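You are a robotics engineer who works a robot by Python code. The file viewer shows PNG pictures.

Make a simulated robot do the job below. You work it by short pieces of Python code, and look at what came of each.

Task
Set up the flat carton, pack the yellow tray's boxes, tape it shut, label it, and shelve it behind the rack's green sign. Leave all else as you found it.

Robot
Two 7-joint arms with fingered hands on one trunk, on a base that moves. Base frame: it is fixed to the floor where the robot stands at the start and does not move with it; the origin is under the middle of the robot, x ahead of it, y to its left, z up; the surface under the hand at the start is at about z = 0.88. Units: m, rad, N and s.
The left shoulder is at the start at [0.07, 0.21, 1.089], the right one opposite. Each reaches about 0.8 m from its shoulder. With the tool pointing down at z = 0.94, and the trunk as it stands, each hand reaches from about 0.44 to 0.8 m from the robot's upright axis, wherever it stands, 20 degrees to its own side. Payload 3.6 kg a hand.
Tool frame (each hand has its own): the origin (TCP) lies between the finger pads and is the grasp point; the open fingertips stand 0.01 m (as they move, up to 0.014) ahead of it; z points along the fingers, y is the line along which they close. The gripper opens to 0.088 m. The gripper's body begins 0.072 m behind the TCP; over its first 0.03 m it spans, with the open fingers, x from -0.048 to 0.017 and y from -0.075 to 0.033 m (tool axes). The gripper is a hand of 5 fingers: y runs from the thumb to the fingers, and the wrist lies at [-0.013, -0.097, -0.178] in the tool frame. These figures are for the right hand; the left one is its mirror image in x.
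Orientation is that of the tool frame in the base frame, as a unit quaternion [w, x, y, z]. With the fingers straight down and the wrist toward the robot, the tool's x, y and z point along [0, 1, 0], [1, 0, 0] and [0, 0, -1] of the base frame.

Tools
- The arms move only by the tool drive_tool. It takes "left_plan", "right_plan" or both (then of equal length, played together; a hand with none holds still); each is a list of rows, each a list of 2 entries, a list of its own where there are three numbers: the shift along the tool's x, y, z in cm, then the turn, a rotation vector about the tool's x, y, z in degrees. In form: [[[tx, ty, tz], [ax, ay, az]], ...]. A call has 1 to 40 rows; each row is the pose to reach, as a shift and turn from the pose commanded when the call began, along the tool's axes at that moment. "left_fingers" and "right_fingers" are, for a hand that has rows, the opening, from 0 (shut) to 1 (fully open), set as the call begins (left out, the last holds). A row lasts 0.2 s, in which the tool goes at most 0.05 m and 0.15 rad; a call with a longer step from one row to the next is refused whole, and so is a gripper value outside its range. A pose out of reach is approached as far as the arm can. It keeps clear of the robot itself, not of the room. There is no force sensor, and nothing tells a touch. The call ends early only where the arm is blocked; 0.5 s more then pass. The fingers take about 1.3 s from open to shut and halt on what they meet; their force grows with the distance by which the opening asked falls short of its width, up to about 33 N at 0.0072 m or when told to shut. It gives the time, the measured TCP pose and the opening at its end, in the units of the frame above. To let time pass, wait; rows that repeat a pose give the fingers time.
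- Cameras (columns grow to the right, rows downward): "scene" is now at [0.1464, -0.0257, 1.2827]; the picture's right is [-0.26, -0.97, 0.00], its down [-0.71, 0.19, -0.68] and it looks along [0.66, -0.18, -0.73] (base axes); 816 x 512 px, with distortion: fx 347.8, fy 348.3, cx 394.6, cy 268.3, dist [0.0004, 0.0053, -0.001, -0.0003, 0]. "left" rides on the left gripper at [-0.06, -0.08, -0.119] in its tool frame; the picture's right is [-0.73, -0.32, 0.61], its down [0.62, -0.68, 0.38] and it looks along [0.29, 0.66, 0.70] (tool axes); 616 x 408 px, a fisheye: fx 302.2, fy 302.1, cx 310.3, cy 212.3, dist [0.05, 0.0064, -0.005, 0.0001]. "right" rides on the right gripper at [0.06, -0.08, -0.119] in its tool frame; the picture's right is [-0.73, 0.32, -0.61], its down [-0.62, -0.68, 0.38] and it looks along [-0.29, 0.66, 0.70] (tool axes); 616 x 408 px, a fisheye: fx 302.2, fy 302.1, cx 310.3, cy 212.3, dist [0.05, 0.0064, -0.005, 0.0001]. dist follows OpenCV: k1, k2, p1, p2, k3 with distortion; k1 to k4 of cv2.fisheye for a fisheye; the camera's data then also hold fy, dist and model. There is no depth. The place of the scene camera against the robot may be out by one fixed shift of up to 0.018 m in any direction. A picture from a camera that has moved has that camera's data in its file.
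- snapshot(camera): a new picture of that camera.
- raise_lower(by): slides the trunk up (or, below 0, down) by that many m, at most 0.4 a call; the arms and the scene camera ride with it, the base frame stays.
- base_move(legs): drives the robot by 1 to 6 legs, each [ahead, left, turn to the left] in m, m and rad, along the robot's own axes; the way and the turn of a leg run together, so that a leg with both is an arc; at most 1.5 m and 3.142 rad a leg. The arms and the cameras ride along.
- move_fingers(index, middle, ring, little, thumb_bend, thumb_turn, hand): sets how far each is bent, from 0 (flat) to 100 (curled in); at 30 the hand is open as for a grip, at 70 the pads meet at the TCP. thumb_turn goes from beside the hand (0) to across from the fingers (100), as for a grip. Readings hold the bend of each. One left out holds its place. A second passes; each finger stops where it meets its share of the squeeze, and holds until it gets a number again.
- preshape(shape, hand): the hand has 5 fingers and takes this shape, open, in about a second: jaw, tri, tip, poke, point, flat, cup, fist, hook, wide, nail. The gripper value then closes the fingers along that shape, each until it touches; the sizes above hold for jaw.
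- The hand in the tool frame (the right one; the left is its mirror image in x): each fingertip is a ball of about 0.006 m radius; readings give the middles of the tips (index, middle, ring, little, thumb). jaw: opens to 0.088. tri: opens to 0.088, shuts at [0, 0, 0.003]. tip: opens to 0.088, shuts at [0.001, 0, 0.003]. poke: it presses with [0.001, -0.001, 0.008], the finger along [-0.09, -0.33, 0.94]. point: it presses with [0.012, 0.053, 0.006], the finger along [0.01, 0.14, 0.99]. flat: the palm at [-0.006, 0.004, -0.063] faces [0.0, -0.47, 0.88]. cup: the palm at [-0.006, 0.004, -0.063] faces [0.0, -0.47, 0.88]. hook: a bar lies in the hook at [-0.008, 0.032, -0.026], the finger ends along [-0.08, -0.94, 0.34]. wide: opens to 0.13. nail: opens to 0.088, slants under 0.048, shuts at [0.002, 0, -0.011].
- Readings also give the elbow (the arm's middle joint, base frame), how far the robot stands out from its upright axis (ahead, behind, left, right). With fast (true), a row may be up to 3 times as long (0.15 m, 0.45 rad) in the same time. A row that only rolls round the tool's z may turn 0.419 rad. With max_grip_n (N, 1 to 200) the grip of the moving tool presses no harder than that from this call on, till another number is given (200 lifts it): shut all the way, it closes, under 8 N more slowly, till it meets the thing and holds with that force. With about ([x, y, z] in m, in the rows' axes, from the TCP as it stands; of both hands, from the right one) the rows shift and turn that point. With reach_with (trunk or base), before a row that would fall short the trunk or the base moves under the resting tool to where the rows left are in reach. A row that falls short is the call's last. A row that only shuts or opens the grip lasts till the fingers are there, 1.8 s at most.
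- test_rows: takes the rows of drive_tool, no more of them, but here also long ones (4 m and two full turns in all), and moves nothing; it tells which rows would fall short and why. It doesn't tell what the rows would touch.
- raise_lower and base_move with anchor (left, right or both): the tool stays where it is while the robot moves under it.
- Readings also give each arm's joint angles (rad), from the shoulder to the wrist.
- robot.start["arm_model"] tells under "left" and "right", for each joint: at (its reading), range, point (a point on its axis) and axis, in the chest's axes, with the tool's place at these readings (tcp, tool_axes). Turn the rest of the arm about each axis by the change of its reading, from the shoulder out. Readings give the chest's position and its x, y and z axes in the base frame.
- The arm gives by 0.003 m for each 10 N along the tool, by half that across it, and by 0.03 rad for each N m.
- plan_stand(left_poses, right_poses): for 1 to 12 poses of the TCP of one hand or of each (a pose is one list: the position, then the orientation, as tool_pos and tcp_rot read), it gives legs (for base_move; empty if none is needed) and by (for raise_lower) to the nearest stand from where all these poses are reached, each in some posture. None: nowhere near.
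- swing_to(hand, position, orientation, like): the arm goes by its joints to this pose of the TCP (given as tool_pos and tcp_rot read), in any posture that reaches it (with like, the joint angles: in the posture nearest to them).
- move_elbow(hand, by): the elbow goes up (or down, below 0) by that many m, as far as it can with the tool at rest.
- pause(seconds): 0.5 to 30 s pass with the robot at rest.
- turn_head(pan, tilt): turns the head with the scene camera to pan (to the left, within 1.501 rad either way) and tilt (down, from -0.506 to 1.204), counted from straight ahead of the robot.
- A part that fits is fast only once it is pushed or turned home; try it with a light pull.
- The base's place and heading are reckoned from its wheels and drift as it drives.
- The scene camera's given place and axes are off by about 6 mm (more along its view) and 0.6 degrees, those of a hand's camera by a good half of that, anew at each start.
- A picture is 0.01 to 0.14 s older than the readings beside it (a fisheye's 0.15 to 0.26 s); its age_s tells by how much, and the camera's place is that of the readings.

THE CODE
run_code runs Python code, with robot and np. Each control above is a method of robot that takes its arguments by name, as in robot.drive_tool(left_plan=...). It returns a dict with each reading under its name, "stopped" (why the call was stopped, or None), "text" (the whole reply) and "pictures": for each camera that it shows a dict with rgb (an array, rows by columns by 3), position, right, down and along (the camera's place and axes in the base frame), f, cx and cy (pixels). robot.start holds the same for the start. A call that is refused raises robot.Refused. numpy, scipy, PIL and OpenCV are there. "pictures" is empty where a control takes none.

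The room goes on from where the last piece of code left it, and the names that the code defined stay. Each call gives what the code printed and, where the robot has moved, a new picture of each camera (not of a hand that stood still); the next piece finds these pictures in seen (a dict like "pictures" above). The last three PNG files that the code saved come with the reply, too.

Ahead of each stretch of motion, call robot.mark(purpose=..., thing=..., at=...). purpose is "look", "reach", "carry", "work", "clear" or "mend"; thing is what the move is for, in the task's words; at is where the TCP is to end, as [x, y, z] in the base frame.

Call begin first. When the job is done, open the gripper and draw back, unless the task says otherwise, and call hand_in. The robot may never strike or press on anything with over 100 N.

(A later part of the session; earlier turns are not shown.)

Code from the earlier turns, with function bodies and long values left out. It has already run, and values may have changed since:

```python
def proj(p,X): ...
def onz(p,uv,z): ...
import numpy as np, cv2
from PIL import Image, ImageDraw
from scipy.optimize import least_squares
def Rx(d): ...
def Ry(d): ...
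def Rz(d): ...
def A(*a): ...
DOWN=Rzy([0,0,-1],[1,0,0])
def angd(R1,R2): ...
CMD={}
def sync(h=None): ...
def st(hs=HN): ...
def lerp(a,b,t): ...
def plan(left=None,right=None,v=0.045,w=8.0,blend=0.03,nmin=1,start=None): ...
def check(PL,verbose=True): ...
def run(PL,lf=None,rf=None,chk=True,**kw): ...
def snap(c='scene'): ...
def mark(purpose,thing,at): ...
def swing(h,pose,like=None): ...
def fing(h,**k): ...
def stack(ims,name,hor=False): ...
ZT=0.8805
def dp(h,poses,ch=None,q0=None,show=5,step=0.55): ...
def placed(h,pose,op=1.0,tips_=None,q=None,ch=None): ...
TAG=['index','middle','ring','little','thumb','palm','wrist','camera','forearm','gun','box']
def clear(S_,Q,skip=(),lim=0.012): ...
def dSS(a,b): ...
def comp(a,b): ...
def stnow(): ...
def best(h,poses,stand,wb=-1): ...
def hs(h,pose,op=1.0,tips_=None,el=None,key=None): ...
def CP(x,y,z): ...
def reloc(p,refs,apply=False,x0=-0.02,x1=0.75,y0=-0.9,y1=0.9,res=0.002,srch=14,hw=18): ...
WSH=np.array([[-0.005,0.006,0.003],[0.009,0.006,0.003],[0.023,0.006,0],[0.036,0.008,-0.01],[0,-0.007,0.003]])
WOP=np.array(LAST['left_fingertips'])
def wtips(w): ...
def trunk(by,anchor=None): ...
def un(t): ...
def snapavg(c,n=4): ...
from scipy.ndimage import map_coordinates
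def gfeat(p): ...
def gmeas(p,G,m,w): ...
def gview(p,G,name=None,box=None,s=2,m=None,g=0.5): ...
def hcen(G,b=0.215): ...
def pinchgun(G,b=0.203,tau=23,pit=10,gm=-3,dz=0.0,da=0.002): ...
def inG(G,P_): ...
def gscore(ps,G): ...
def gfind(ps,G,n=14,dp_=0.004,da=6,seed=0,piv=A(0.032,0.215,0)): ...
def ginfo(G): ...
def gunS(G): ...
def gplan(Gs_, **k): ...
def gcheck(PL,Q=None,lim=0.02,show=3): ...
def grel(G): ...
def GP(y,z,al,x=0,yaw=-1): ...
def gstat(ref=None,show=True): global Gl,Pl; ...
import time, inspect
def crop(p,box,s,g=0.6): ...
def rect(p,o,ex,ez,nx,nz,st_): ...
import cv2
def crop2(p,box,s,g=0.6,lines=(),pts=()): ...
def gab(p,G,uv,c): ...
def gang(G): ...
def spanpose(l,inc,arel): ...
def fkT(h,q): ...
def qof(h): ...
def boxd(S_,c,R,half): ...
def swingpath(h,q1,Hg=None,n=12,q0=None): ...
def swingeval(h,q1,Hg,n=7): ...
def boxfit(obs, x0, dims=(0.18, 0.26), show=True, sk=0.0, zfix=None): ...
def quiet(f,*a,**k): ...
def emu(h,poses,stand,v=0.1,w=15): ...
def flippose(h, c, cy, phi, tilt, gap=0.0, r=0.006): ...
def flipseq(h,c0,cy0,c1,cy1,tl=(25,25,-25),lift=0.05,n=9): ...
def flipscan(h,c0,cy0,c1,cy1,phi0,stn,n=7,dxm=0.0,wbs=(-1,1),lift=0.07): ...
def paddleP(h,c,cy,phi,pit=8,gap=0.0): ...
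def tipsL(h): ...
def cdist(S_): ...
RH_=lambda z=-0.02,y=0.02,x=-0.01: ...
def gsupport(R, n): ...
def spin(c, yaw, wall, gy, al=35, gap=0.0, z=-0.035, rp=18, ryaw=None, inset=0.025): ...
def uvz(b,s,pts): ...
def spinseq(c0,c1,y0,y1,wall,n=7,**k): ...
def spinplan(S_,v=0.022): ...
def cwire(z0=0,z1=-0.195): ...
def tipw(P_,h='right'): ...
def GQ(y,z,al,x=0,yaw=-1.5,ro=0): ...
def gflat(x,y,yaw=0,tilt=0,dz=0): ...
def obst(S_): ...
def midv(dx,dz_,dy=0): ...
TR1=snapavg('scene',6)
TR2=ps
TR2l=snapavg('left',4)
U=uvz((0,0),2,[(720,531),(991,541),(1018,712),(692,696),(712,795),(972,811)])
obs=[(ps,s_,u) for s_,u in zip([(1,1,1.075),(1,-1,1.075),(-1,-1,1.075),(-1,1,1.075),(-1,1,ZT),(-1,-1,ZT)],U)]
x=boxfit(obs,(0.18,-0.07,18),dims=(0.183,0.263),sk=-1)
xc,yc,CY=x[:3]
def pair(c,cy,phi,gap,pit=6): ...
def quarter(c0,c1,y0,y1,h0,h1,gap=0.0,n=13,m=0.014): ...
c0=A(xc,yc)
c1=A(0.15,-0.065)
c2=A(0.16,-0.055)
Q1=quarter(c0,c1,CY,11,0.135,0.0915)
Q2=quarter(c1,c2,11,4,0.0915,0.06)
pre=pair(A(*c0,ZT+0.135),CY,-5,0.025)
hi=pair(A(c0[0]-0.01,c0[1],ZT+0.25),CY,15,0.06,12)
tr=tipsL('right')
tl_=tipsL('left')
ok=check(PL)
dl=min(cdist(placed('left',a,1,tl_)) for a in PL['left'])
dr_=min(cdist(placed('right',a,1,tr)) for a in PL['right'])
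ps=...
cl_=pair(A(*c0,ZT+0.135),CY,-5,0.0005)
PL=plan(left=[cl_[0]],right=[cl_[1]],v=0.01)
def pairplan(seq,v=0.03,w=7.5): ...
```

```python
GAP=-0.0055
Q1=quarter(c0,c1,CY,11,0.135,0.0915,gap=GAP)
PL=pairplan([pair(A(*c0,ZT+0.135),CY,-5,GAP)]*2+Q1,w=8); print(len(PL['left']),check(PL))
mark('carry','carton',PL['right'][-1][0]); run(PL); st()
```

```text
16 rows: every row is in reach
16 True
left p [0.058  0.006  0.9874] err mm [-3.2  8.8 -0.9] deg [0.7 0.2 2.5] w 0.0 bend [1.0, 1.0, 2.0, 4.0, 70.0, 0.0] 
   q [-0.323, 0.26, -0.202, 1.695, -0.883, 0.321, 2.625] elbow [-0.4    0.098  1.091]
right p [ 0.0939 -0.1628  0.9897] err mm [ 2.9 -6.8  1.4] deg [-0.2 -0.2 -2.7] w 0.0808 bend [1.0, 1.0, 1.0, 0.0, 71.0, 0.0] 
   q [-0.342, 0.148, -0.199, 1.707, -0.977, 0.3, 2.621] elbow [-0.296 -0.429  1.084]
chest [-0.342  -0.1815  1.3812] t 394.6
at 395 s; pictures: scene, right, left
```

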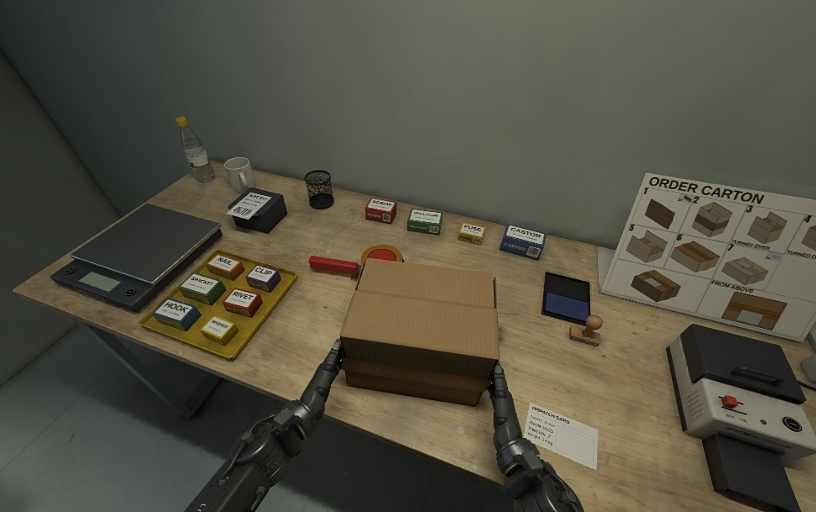

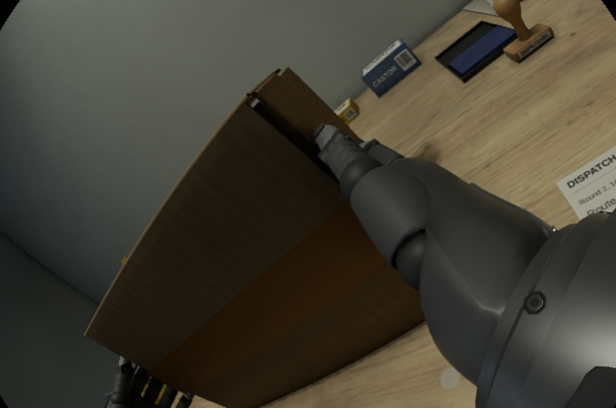

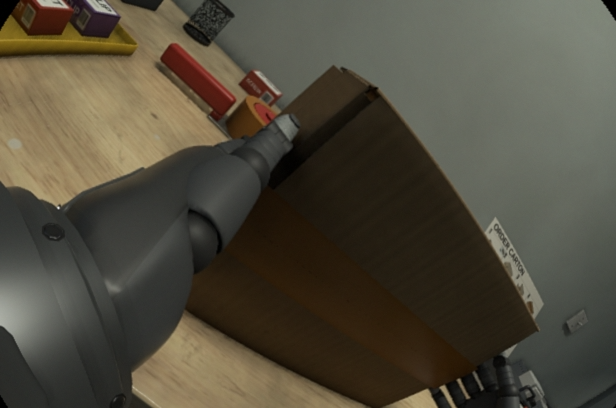

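```python
cc=A(*c1,ZT+0.0915)
seq=[pair(cc,11,85,0.008),pair(cc,11,77,0.018)]+[pair(cc,11,ph,0.02) for ph in(55,30,5)]+[pair(cc,11,-5,0.015)]
Q2=quarter(c1,c2,11,4,0.0915,0.06,gap=GAP)
print(check(pairplan(seq+[pair(cc,11,-5,GAP)]+Q2,w=8.3)))
PL=pairplan(seq,w=8.3); print(len(PL['left']))
mark('reach','carton',PL['right'][-1][0]); run(PL); st()
def sidew(c,cy): 
    f=lambda x,y,z:A(c[0],c[1],ZT)+Rz(cy)@A(x,y,z)
    return [[f(-0.06,0.131,0.183),f(0.135,0.131,0.183),f(0.135,-0.131,0.183),f(-0.06,-0.131,0.183),f(-0.06,0.131,0.183),f(-0.06,0.131,0),f(-0.06,-0.131,0),f(-0.06,-0.131,0.183)]]
ps=snapavg('scene',3); stack([crop2(ps,(250,200,600,450),4,0.6,sidew(c1,11))],'s.png')
```

```text
30 rows: every row is in reach
True
15
left p [0.1461 0.0347 1.0484] err mm [-0.6 -0.1  1.1] deg [ 0.  -0.1 -0.2] w 0.0 bend [0.0, 0.0, 0.0, 1.0, 70.0, 0.0] 
   q [1.08, 0.75, -1.384, 1.443, 1.751, -1.129, 2.101] elbow [-0.145  0.269  1.276]
right p [ 0.1841 -0.1577  1.0469] err mm [-0.3  1.  -0.4] deg [-0.   0.1 -0.2] w 0.0002 bend [0.0, 0.0, 0.0, 0.0, 32.0, 0.0] 
   q [0.956, 0.696, -1.206, 1.482, 1.599, -1.189, 2.218] elbow [ 0.012 -0.499  1.245]
chest [-0.3406 -0.1809  1.3821] t 398.4
at 398 s; pictures: scene, right, left, s.png
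```

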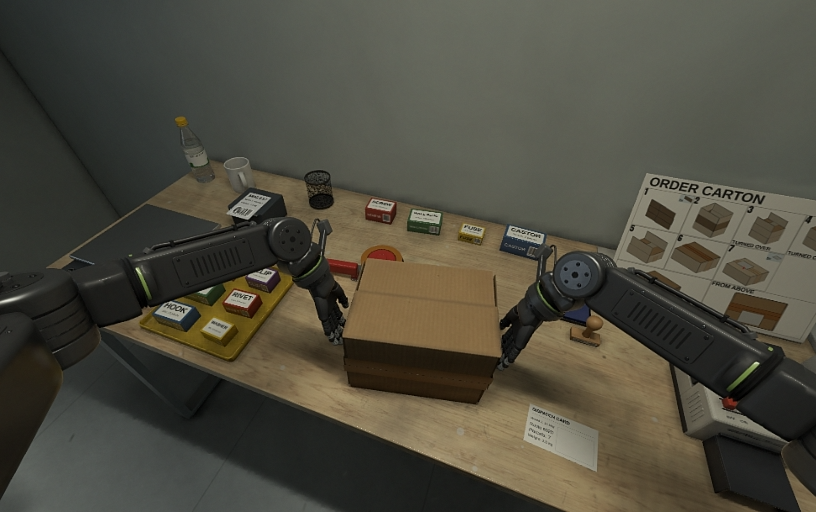

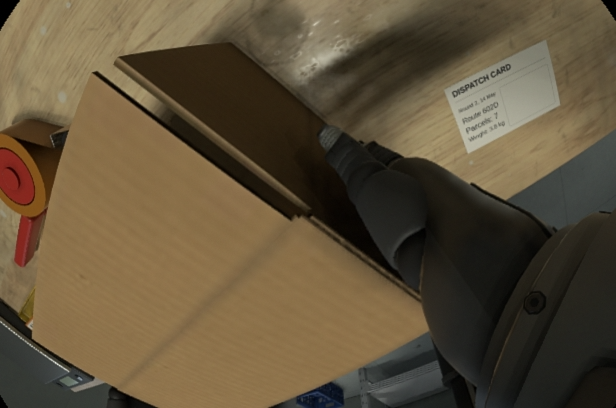

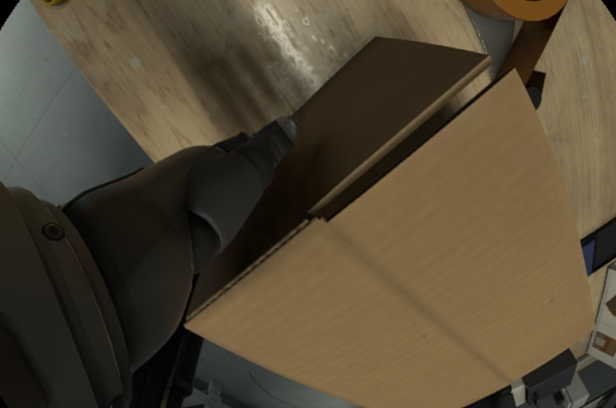

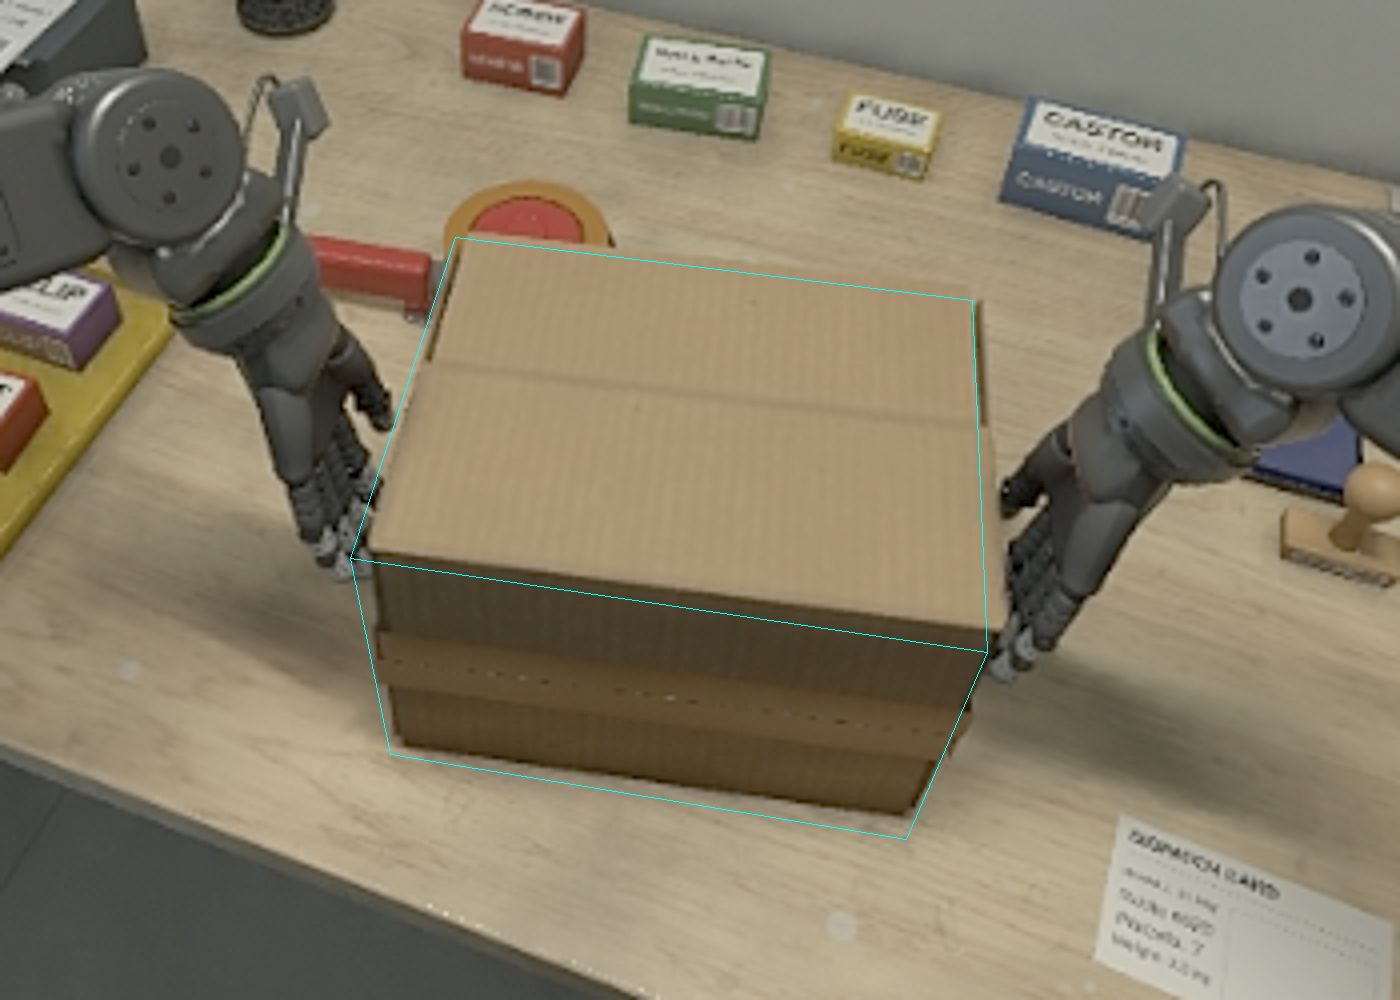

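```python
c1b=c1+(Rz(12)@A(0.0065,-0.003,0))[:2]; cc=A(*c1b,ZT+0.0915)
Q2=quarter(c1b,c2,12.3,4,0.0915,0.06,gap=GAP)
PL=pairplan([pair(cc,12.3,-5,0.006),pair(cc,12.3,-5,GAP),pair(cc,12.3,-5,GAP)]+Q2,w=8); print(len(PL['left']),check(PL))
mark('carry','carton',PL['right'][-1][0]); run(PL); st()
```

```text
17 rows: every row is in reach
17 True
left p [0.0779 0.0259 0.9557] err mm [-1.6  8.3 -1.1] deg [0.4 0.5 2.1] w 0.0805 bend [1.0, 1.0, 1.0, 0.0, 32.0, 0.0] 
   q [-0.099, 0.478, -0.454, 1.445, -0.319, 0.424, 2.274] elbow [-0.344  0.167  1.099]
right p [ 0.0908 -0.1455  0.9547] err mm [ 0.5 -7.4 -2.1] deg [-0.7  0.3 -2.4] w 0.0002 bend [0.0, 0.0, 1.0, 0.0, 32.0, 1.0] 
   q [-0.354, -0.065, -0.112, 1.574, -0.888, 0.349, 2.342] elbow [-0.313 -0.366  1.085]
chest [-0.3421 -0.1803  1.3802] t 402.4
at 403 s; pictures: scene, right, left
```

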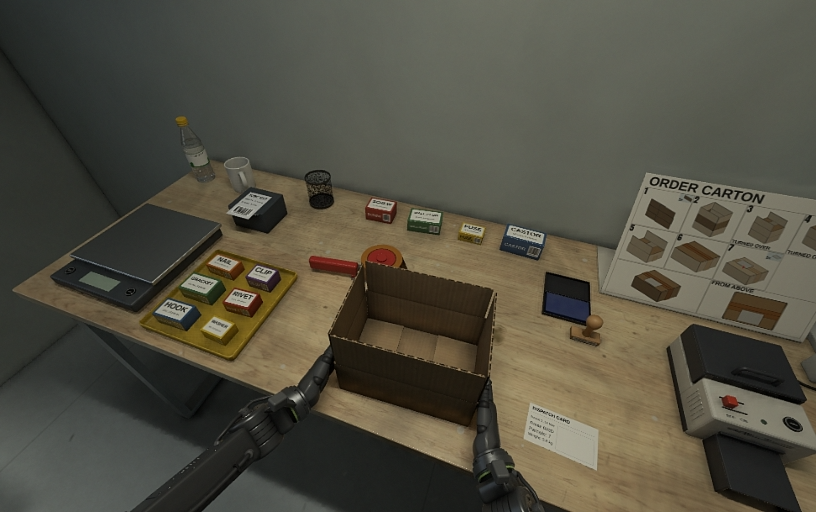

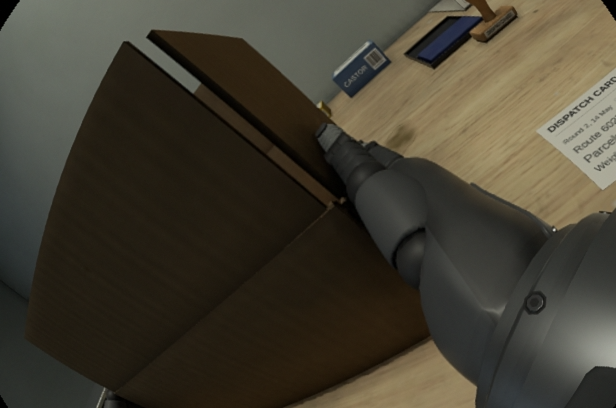

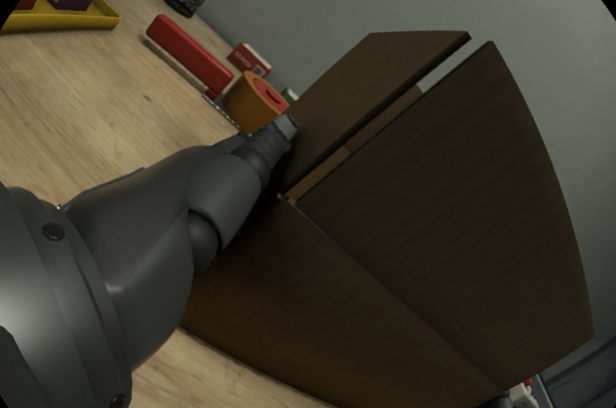

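```python
src='''
_E=[(0,1),(1,3),(3,2),(2,0),(4,5),(5,7),(7,6),(6,4),(0,4),(1,5),(2,6),(3,7)]
_C=np.array([[i,j,k] for k in(-1,1) for i in(-1,1) for j in(-1,1)],float)
def cub(b):
    # b: x,y,z0,yaw,lx,ly,h
    return A(b[0],b[1],b[2]+b[6]/2)+(_C*np.array(b[4:7])/2)@Rz(b[3]).T
def cubw(b): K=cub(b); return [[K[i],K[j]] for i,j in _E]
def cedges(p,b,step=0.005):
    e=Rz(-b[3])@(p['position']-A(b[0],b[1],b[2]+b[6]/2)); hf=np.array(b[4:7])/2; out=[]
    for i,j in _E:
        ax=[a for a in range(3) if _C[i,a]==_C[j,a]]
        v=[(e[a]*_C[i,a]-hf[a])/np.linalg.norm(e) for a in ax]
        if max(v)<0.03: continue
        n=max(2,int(np.linalg.norm((_C[i]-_C[j])*hf)/step)); w=1.0 if min(v)<0.03 else 0.5
        for t in (np.arange(n)+0.5)/n*0.84+0.08: out.append((i,j,t,w))
    return np.array(out)
def cpts(b,E,dt=0): K=cub(b); i,j=E[:,0].astype(int),E[:,1].astype(int); return K[i]+(K[j]-K[i])*(E[:,2:3]+dt)
def hidden(p,P_,others):
    h=np.zeros(len(P_),bool)
    for b in others:
        R=Rz(b[3]); c=A(b[0],b[1],b[2]+b[6]/2); o=(p['position']-c)@R; d=(P_-c)@R-o; hf=np.array(b[4:7])/2+0.002
        with np.errstate(divide='ignore',invalid='ignore'): t1,t2=(-hf-o)/d,(hf-o)/d
        a=np.minimum(t1,t2).max(1); z=np.maximum(t1,t2).min(1); h|=(a<z)&(a<0.995)&(z>0)
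    return h
def lab(p):
    if '_lab' not in p:
        im=cv2.GaussianBlur(p['rgb'].astype(np.float32),(0,0),0.5); s=im.sum(2)+15
        p['_lab']=np.stack([(im[...,0]-im[...,1])/s*2,(im[...,1]-im[...,2])/s*2,np.log(s)*0.35],2)
    return p['_lab']
def cmeas(p,b,w,others=(),step=0.005):
    E=cedges(p,b,step); P_=cpts(b,E); u=proj(p,P_); t=proj(p,cpts(b,E,0.01))-u; n=np.c_[-t[:,1],t[:,0]]/(np.linalg.norm(t,axis=1)[:,None]+1e-12)
    s=np.arange(-w-1,w+1.01,0.25); X=u[:,None]+n[:,None]*s[None,:,None]; F=lab(p); H_,W_=F.shape[:2]
    V=np.stack([map_coordinates(F[...,k],[X[...,1],X[...,0]],order=1,mode='nearest') for k in range(3)],2)
    g=np.linalg.norm(V[:,8:]-V[:,:-8],axis=2); s=s[4:-4]; j=(g*np.exp(-0.5*(s/w)**2)).argmax(1); I=np.arange(len(j))
    wt=np.where(np.abs(s[None]-s[j][:,None])<=0.8,g,0); off=(wt*s).sum(1)/(wt.sum(1)+1e-9)
    ok=(g[I,j]>0.04)&(j>0)&(j<len(s)-1)&(u[:,0]>4)&(u[:,0]<W_-5)&(u[:,1]>4)&(u[:,1]<H_-5)&~hidden(p,P_,others)&((P_-p['position'])@p['along']>0)
    return E[ok],(u+n*off[:,None])[ok],n[ok]
def cfit(ps,b,sig=(0.01,0.01,0.001,8,0.008,0.008,0.006),ws=(4,3,2,1.5),others=(),shift=0.0015,step=0.005,show=True):
    b0=np.array(b,float); sg=np.r_[sig,[shift]*(3*len(ps))]; x=np.zeros(len(sg))
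    def bb(x,k): o=b0+x[:7]; o[:3]+=x[7+3*k:10+3*k]; return o
    for w in ws:
        O=[cmeas(p,bb(x,k),w,others,step) for k,p in enumerate(ps)]
        f=lambda x:np.r_[np.concatenate([((proj(p,cpts(bb(x,k),E))-u)*n).sum(1)*E[:,3] if len(E) else np.zeros(0) for k,(p,(E,u,n)) in enumerate(zip(ps,O))]),x/sg*0.7]
        x=least_squares(f,x,x_scale=sg,loss='cauchy',f_scale=max(0.5,w/3)).x
    r=f(x)[:-len(sg)]
    if show: print('n',[len(o[0]) for o in O],'med',round(float(np.median(np.abs(r))),2),np.round(b0+x[:7],4),'shift mm',np.round(x[7:].reshape(-1,3)*1000,1).tolist())
    return b0+x[:7]
'''
open('cub.py','w').write(src); exec(src)
stack([crop(TR2,(140,240,310,370),7,0.6)],'s.png')
stack([crop(TR1,(110,355,290,490),6,0.6)],'r.png')
stack([crop(TR2l,(420,240,616,408),6,0.6)],'l.png')
```

```text
at 403 s; pictures: s.png, r.png, l.png
```

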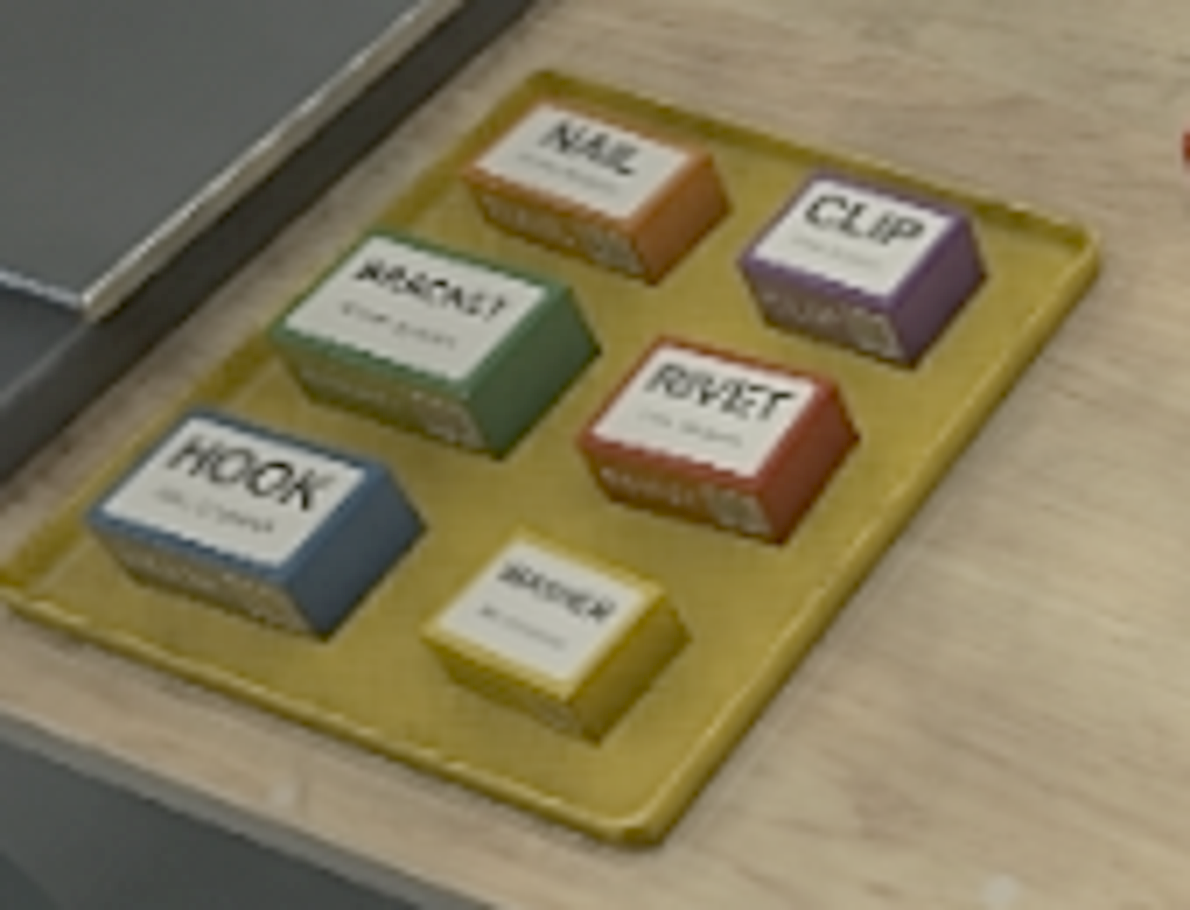

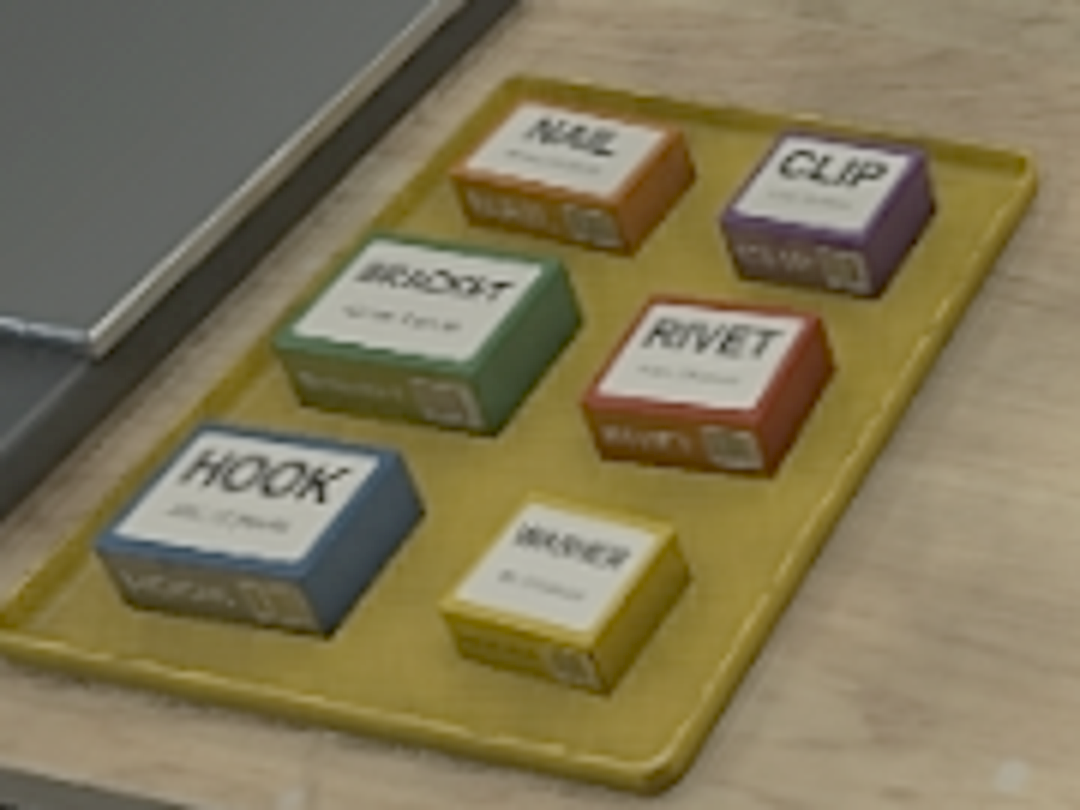

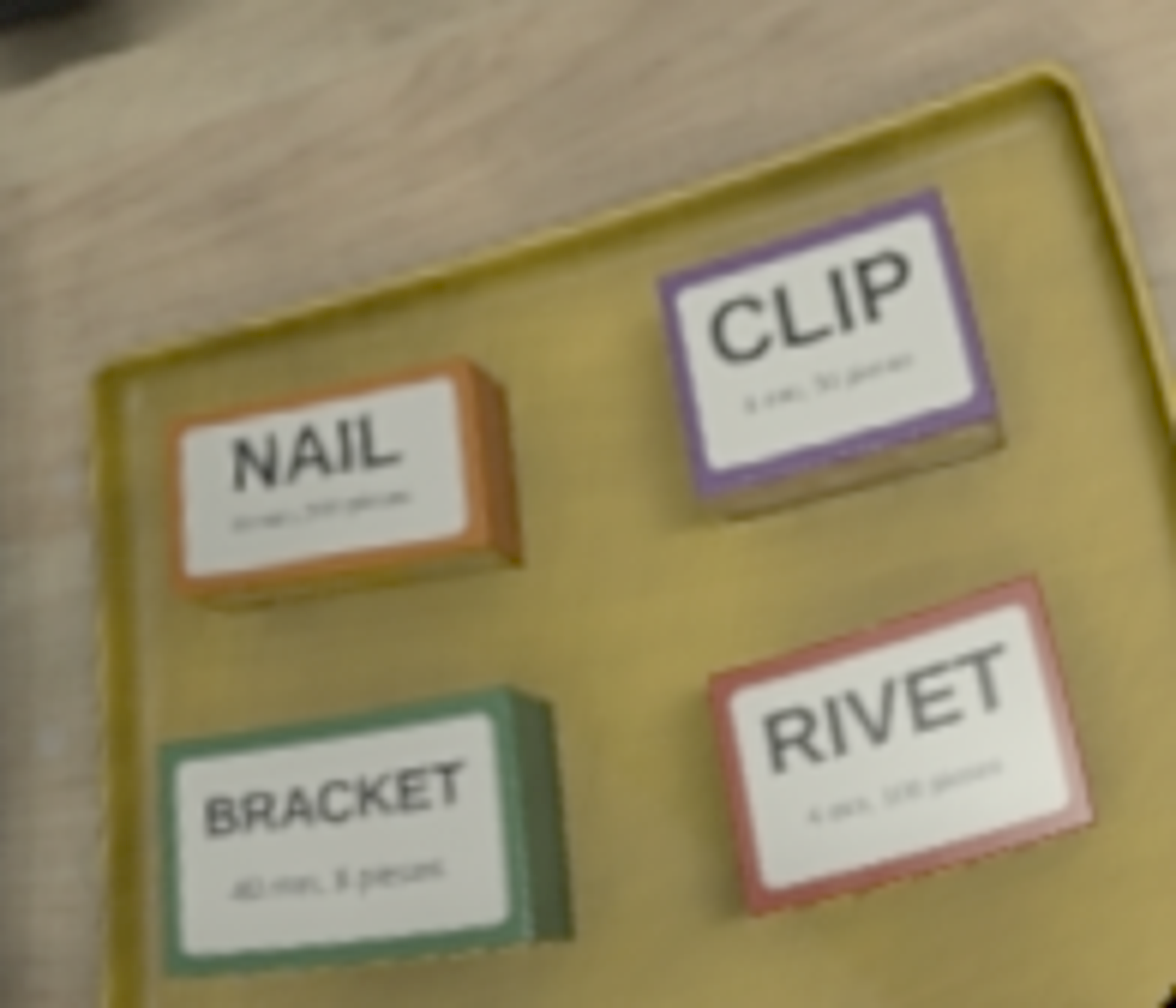

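```python
sc_={'NAIL':[(535,95),(712,150),(628,232),(462,175),(652,284),(733,205)],'CLIP':[(812,168),(968,210),(893,308),(738,262),(912,368),(988,272)],'BRACKET':[(372,226),(570,280),(468,398),(268,337),(497,460),(602,348)],'RIVET':[(662,335),(835,380),(757,488),(578,440),(778,545),(860,437)],'HOOK':[(190,405),(388,462),(288,582),(84,517),(322,640),(428,525)],'WASHER':[(520,525),(662,585),(567,702),(420,635),(595,745),(692,635)]}
lc_={'NAIL':[(165,417),(470,355),(487,545),(172,595)],'CLIP':[(658,280),(938,185),(1000,415),(697,495)],'BRACKET':[(160,745),(508,685),(533,940),(165,978)],'RIVET':[(707,678),(1036,573),(1097,822),(750,918)]}
IDX=[7,6,4,5,0,2]; names=list(sc_)
x0=np.concatenate([[*onz(TR2,uvz((140,240),7,sc_[k])[2],ZT+0.035).ravel()[:2]+A(0.025,0.035),0,0.05,0.07,0.03] for k in names]+[[ZT+0.004,0,0,0]])
def unp(x): return {k:np.r_[x[6*i:6*i+2],x[36],x[6*i+2:6*i+6]] for i,k in enumerate(names)}
def f(x):
    B=unp(x); r=[]
    for k in names:
        K=cub(B[k]); r.append((proj(TR2,K[IDX]+x[37:40])-np.array(uvz((140,240),7,sc_[k]))).ravel())
        if k in lc_: r.append((proj(TR2l,K[IDX[:4]])-np.array(uvz((420,240),6,lc_[k]))).ravel())
    return np.r_[np.concatenate(r),(x[36]-ZT-0.004)/0.001,x[37:40]/0.003]
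s=least_squares(f,x0,x_scale=np.r_[np.tile([.01,.01,5,.01,.01,.01],6),[.01]*4]); BX=unp(s.x); print(s.x[36:].round(4),np.sqrt(np.mean(s.fun**2)).round(2))
for k in names: print(k,BX[k].round(4))
```

```text
[0.8848 0.0027 0.0014 0.0018] 0.34
NAIL [ 0.2461  0.4967  0.8848 -1.9147  0.0449  0.08    0.0281]
CLIP [0.2456 0.3759 0.8848 0.4126 0.0494 0.0649 0.0335]
BRACKET [0.1616 0.4963 0.8848 1.4439 0.0545 0.0846 0.0337]
RIVET [0.1615 0.3757 0.8848 4.1099 0.0492 0.0693 0.0311]
HOOK [0.078  0.4962 0.8848 2.5914 0.0488 0.0795 0.0324]
WASHER [ 0.0773  0.3751  0.8848 -2.3038  0.0452  0.0587  0.0273]
at 403 s; pictures: none, as the robot has not moved
```

```python
ps=snapavg('scene',4); zt=ZT+0.102; xc,yc,CY=c2[0],c2[1],4.0
def openw(): return [[CP(sx*0.0915,sy*0.1315,z0) for sx,sy in((1,1),(1,-1),(-1,-1),(-1,1),(1,1))] for z0 in(0.09,0,-0.102)]
stack([crop2(ps,(300,240,540,440),5,0.6,openw())],'s.png')
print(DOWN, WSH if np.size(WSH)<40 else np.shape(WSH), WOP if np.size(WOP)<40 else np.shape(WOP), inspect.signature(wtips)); print(np.round(wtips(0.09),4))
```

```text
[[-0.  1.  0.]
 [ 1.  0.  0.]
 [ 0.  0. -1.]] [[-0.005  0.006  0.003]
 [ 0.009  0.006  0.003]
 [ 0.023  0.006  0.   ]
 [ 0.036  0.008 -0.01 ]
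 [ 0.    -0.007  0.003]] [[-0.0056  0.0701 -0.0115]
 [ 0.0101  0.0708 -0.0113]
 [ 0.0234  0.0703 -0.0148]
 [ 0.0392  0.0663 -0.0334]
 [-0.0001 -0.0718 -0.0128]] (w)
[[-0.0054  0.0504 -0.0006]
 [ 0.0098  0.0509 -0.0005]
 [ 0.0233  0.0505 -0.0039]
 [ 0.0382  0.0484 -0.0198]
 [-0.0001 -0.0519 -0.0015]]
at 403 s; pictures: s.png
```

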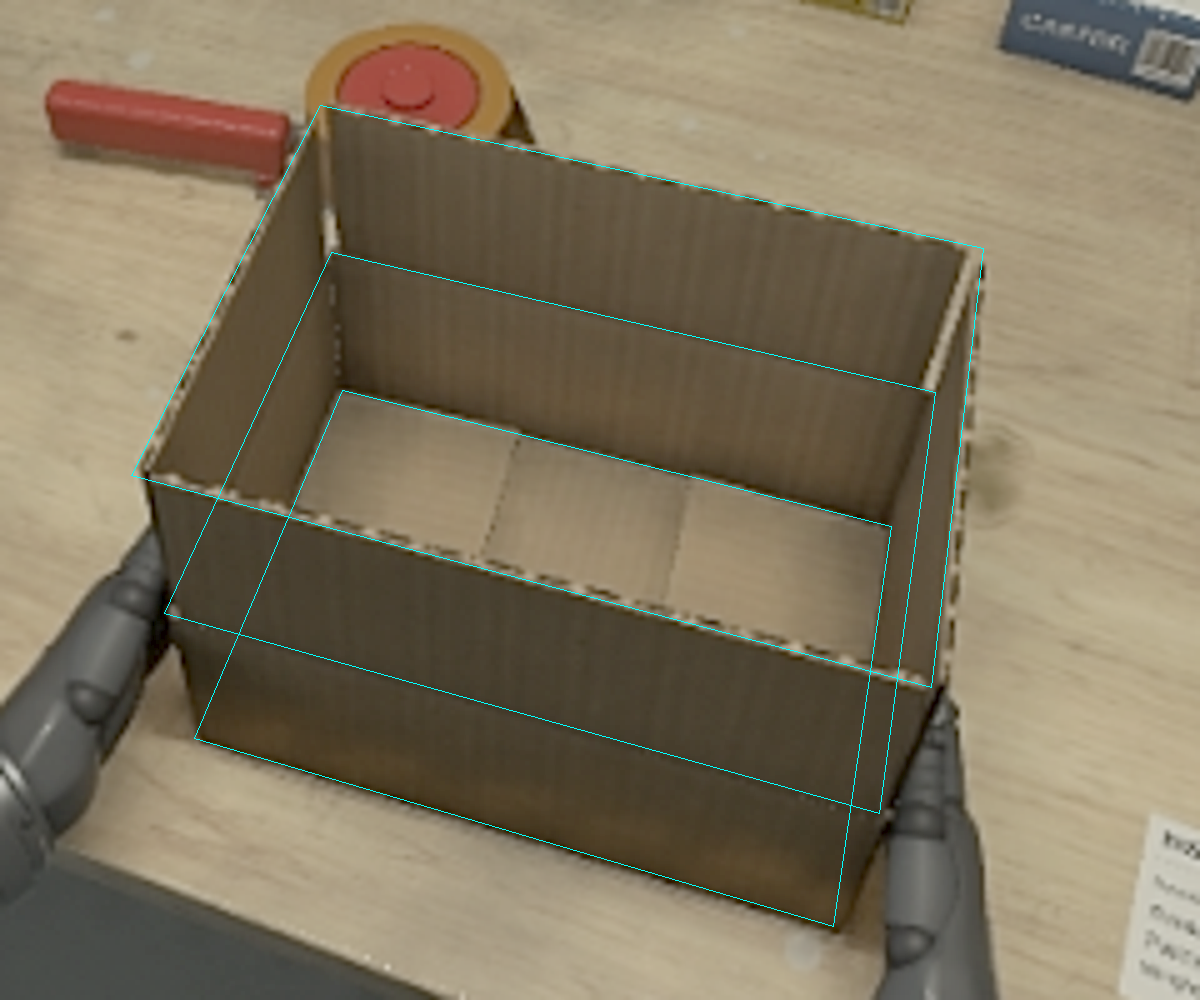

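```python
RG0=Rz(-90)@DOWN
def hinbox(tau,de,dx,gz):
    # hand pose in the frame of a box (origin: middle of its bottom)
    return (A(dx,0,gz),Ry(tau)@Rx(de)@RG0)
def inner(S_,ztop=0.194):
    l=(S_[:,:3]-A(xc,yc,ZT))@Rz(CY); r=S_[:,3]; up=np.maximum(l[:,2]-ztop,0)
    d=np.minimum(*[np.where(up>0,np.hypot(w-np.abs(l[:,k]),up),w-np.abs(l[:,k])) for k,w in((0,0.087),(1,0.127))])-r
    return d
SLOT={'NAIL':(-0.053,0,0.0065),'HOOK':(-0.002,0,0.0065),'BRACKET':(0.054,0,0.0065)}
for nm,(sx,z0) in dict(NAIL=(-0.053,0.0065),HOOK=(-0.002,0.0065),BRACKET=(0.054,0.0065),WASHER=(-0.05,0.035),CLIP=(0,0.039),RIVET=(0.053,0.040)).items():
    b=BX[nm]; tp=wtips(b[5]+0.014); out=[]
    for sy in(0,-0.008,-0.016):
        bs=[]
        for tau in range(-20,36,5):
          for de in(0,4,8):
            for dx in(-0.012,-0.006,0.0):
                Pb=(A(xc,yc,ZT+z0)+Rz(CY)@A(sx,sy,0),Rz(CY)); P_=comp(Pb,hinbox(tau,de,dx,b[6]*0.5+0.002)); S_=placed('left',P_,1,tp); d=inner(S_)
                bs.append((round(min(d.min(),0.012)-0.0001*abs(tau)-0.0004*de-0.1*abs(dx+0.006),4),round(d.min(),3),TAG[int(S_[d.argmin(),4])],tau,de,dx))
        out.append((sy,max(bs)[1:]))
    print(nm,out)
```

```text
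NAIL [(0, (np.float64(0.007), 'camera', 25, 8, -0.006)), (-0.008, (np.float64(0.007), 'camera', 25, 8, -0.006)), (-0.016, (np.float64(0.007), 'camera', 25, 8, -0.006))]
HOOK [(0, (np.float64(0.011), 'camera', 5, 8, 0.0)), (-0.008, (np.float64(0.011), 'camera', 5, 8, 0.0)), (-0.016, (np.float64(0.011), 'camera', 5, 4, 0.0))]
BRACKET [(0, (np.float64(0.006), 'little', -15, 8, -0.012)), (-0.008, (np.float64(0.005), 'wrist', -15, 4, -0.012)), (-0.016, (np.float64(0.007), 'little', -15, 4, -0.012))]
WASHER [(0, (np.float64(0.009), 'wrist', 25, 8, -0.006)), (-0.008, (np.float64(0.009), 'wrist', 25, 8, -0.006)), (-0.016, (np.float64(0.008), 'camera', 25, 4, -0.006))]
CLIP [(0, (np.float64(0.014), 'wrist', 10, 4, -0.006)), (-0.008, (np.float64(0.018), 'wrist', 10, 4, -0.006)), (-0.016, (np.float64(0.012), 'wrist', 10, 0, -0.006))]
RIVET [(0, (np.float64(0.007), 'little', -15, 4, -0.012)), (-0.008, (np.float64(0.007), 'wrist', -15, 0, -0.012)), (-0.016, (np.float64(0.008), 'little', -15, 0, -0.012))]
at 403 s; pictures: none, as the robot has not moved
```

```python
import time, inspect
S0=snap(); Image.fromarray(S0['rgb']).resize((1632,1024),Image.LANCZOS).save('s.png')
print(st())
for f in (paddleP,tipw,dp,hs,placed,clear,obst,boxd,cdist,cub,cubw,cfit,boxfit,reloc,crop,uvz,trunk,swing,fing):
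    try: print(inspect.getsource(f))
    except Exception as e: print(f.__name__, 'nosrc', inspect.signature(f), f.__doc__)
print(RG0,WSH,WOP,BX)
```

```text
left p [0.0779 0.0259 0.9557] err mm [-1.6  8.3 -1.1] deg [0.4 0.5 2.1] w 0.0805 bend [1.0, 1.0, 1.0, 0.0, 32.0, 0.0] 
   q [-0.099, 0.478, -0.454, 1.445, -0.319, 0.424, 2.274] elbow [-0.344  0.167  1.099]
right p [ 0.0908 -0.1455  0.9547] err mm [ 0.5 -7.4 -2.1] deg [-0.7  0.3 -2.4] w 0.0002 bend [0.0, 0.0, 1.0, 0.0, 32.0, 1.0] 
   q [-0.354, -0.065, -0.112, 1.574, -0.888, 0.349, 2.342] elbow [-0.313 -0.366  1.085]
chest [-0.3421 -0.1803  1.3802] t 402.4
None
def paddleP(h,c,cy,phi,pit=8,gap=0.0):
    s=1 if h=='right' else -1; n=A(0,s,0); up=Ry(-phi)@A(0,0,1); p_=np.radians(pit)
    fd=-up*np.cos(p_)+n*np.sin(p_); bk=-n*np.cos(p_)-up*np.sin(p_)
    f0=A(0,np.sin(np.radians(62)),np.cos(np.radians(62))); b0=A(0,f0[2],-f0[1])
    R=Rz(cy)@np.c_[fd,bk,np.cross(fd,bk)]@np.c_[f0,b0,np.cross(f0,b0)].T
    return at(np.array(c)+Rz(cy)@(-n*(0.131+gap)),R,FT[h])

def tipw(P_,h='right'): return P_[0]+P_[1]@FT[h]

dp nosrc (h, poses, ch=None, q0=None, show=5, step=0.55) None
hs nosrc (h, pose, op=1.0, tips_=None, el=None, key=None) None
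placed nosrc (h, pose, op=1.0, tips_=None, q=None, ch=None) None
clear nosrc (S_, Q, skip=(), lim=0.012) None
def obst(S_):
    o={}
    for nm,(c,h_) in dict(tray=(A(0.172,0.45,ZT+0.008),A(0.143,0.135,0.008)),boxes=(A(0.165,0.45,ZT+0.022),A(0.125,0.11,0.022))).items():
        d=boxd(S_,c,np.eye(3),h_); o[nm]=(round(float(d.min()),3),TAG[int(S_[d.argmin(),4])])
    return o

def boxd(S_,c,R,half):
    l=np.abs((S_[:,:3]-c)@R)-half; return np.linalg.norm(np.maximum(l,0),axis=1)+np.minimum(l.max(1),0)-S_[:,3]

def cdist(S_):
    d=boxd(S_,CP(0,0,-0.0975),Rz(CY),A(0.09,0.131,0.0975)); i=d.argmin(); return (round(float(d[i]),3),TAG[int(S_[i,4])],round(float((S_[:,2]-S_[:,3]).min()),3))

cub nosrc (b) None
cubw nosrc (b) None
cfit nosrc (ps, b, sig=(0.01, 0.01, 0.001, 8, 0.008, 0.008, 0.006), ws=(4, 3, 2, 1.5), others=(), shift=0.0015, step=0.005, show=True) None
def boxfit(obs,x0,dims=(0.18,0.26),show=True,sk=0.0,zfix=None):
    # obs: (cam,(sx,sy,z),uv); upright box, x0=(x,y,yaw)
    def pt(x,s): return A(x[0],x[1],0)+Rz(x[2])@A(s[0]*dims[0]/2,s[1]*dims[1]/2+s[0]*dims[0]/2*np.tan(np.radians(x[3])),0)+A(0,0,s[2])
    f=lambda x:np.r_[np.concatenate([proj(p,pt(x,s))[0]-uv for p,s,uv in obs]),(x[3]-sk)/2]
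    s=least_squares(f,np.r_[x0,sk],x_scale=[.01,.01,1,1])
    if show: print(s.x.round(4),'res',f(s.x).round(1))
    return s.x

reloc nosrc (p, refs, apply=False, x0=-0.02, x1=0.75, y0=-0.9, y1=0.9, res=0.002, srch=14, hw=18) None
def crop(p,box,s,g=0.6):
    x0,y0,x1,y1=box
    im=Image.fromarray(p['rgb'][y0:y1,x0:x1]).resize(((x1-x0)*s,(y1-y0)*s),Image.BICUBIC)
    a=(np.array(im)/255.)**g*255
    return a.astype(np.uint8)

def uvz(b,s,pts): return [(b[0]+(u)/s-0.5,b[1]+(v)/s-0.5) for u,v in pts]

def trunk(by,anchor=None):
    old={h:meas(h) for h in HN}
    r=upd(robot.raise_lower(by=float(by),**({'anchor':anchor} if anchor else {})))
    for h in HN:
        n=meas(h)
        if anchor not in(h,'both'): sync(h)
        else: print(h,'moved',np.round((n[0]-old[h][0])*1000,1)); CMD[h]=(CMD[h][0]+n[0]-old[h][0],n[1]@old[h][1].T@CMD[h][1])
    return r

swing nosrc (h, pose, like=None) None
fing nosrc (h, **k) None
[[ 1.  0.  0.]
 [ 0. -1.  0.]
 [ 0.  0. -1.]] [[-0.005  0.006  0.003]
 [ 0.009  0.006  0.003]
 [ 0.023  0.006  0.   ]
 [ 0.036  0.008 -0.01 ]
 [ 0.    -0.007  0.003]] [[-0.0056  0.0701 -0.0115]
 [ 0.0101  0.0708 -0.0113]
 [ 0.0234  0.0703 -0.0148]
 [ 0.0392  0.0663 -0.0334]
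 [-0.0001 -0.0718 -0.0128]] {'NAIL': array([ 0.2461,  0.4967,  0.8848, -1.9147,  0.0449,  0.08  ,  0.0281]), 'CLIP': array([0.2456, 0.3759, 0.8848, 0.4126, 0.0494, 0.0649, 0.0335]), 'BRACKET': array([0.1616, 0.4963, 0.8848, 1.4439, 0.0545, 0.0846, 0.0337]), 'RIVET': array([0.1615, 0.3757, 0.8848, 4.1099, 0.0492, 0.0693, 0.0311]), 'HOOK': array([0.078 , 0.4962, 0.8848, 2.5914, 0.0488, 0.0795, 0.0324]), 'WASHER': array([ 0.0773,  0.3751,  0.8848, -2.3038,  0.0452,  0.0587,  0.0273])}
at 403 s; pictures: s.png
```

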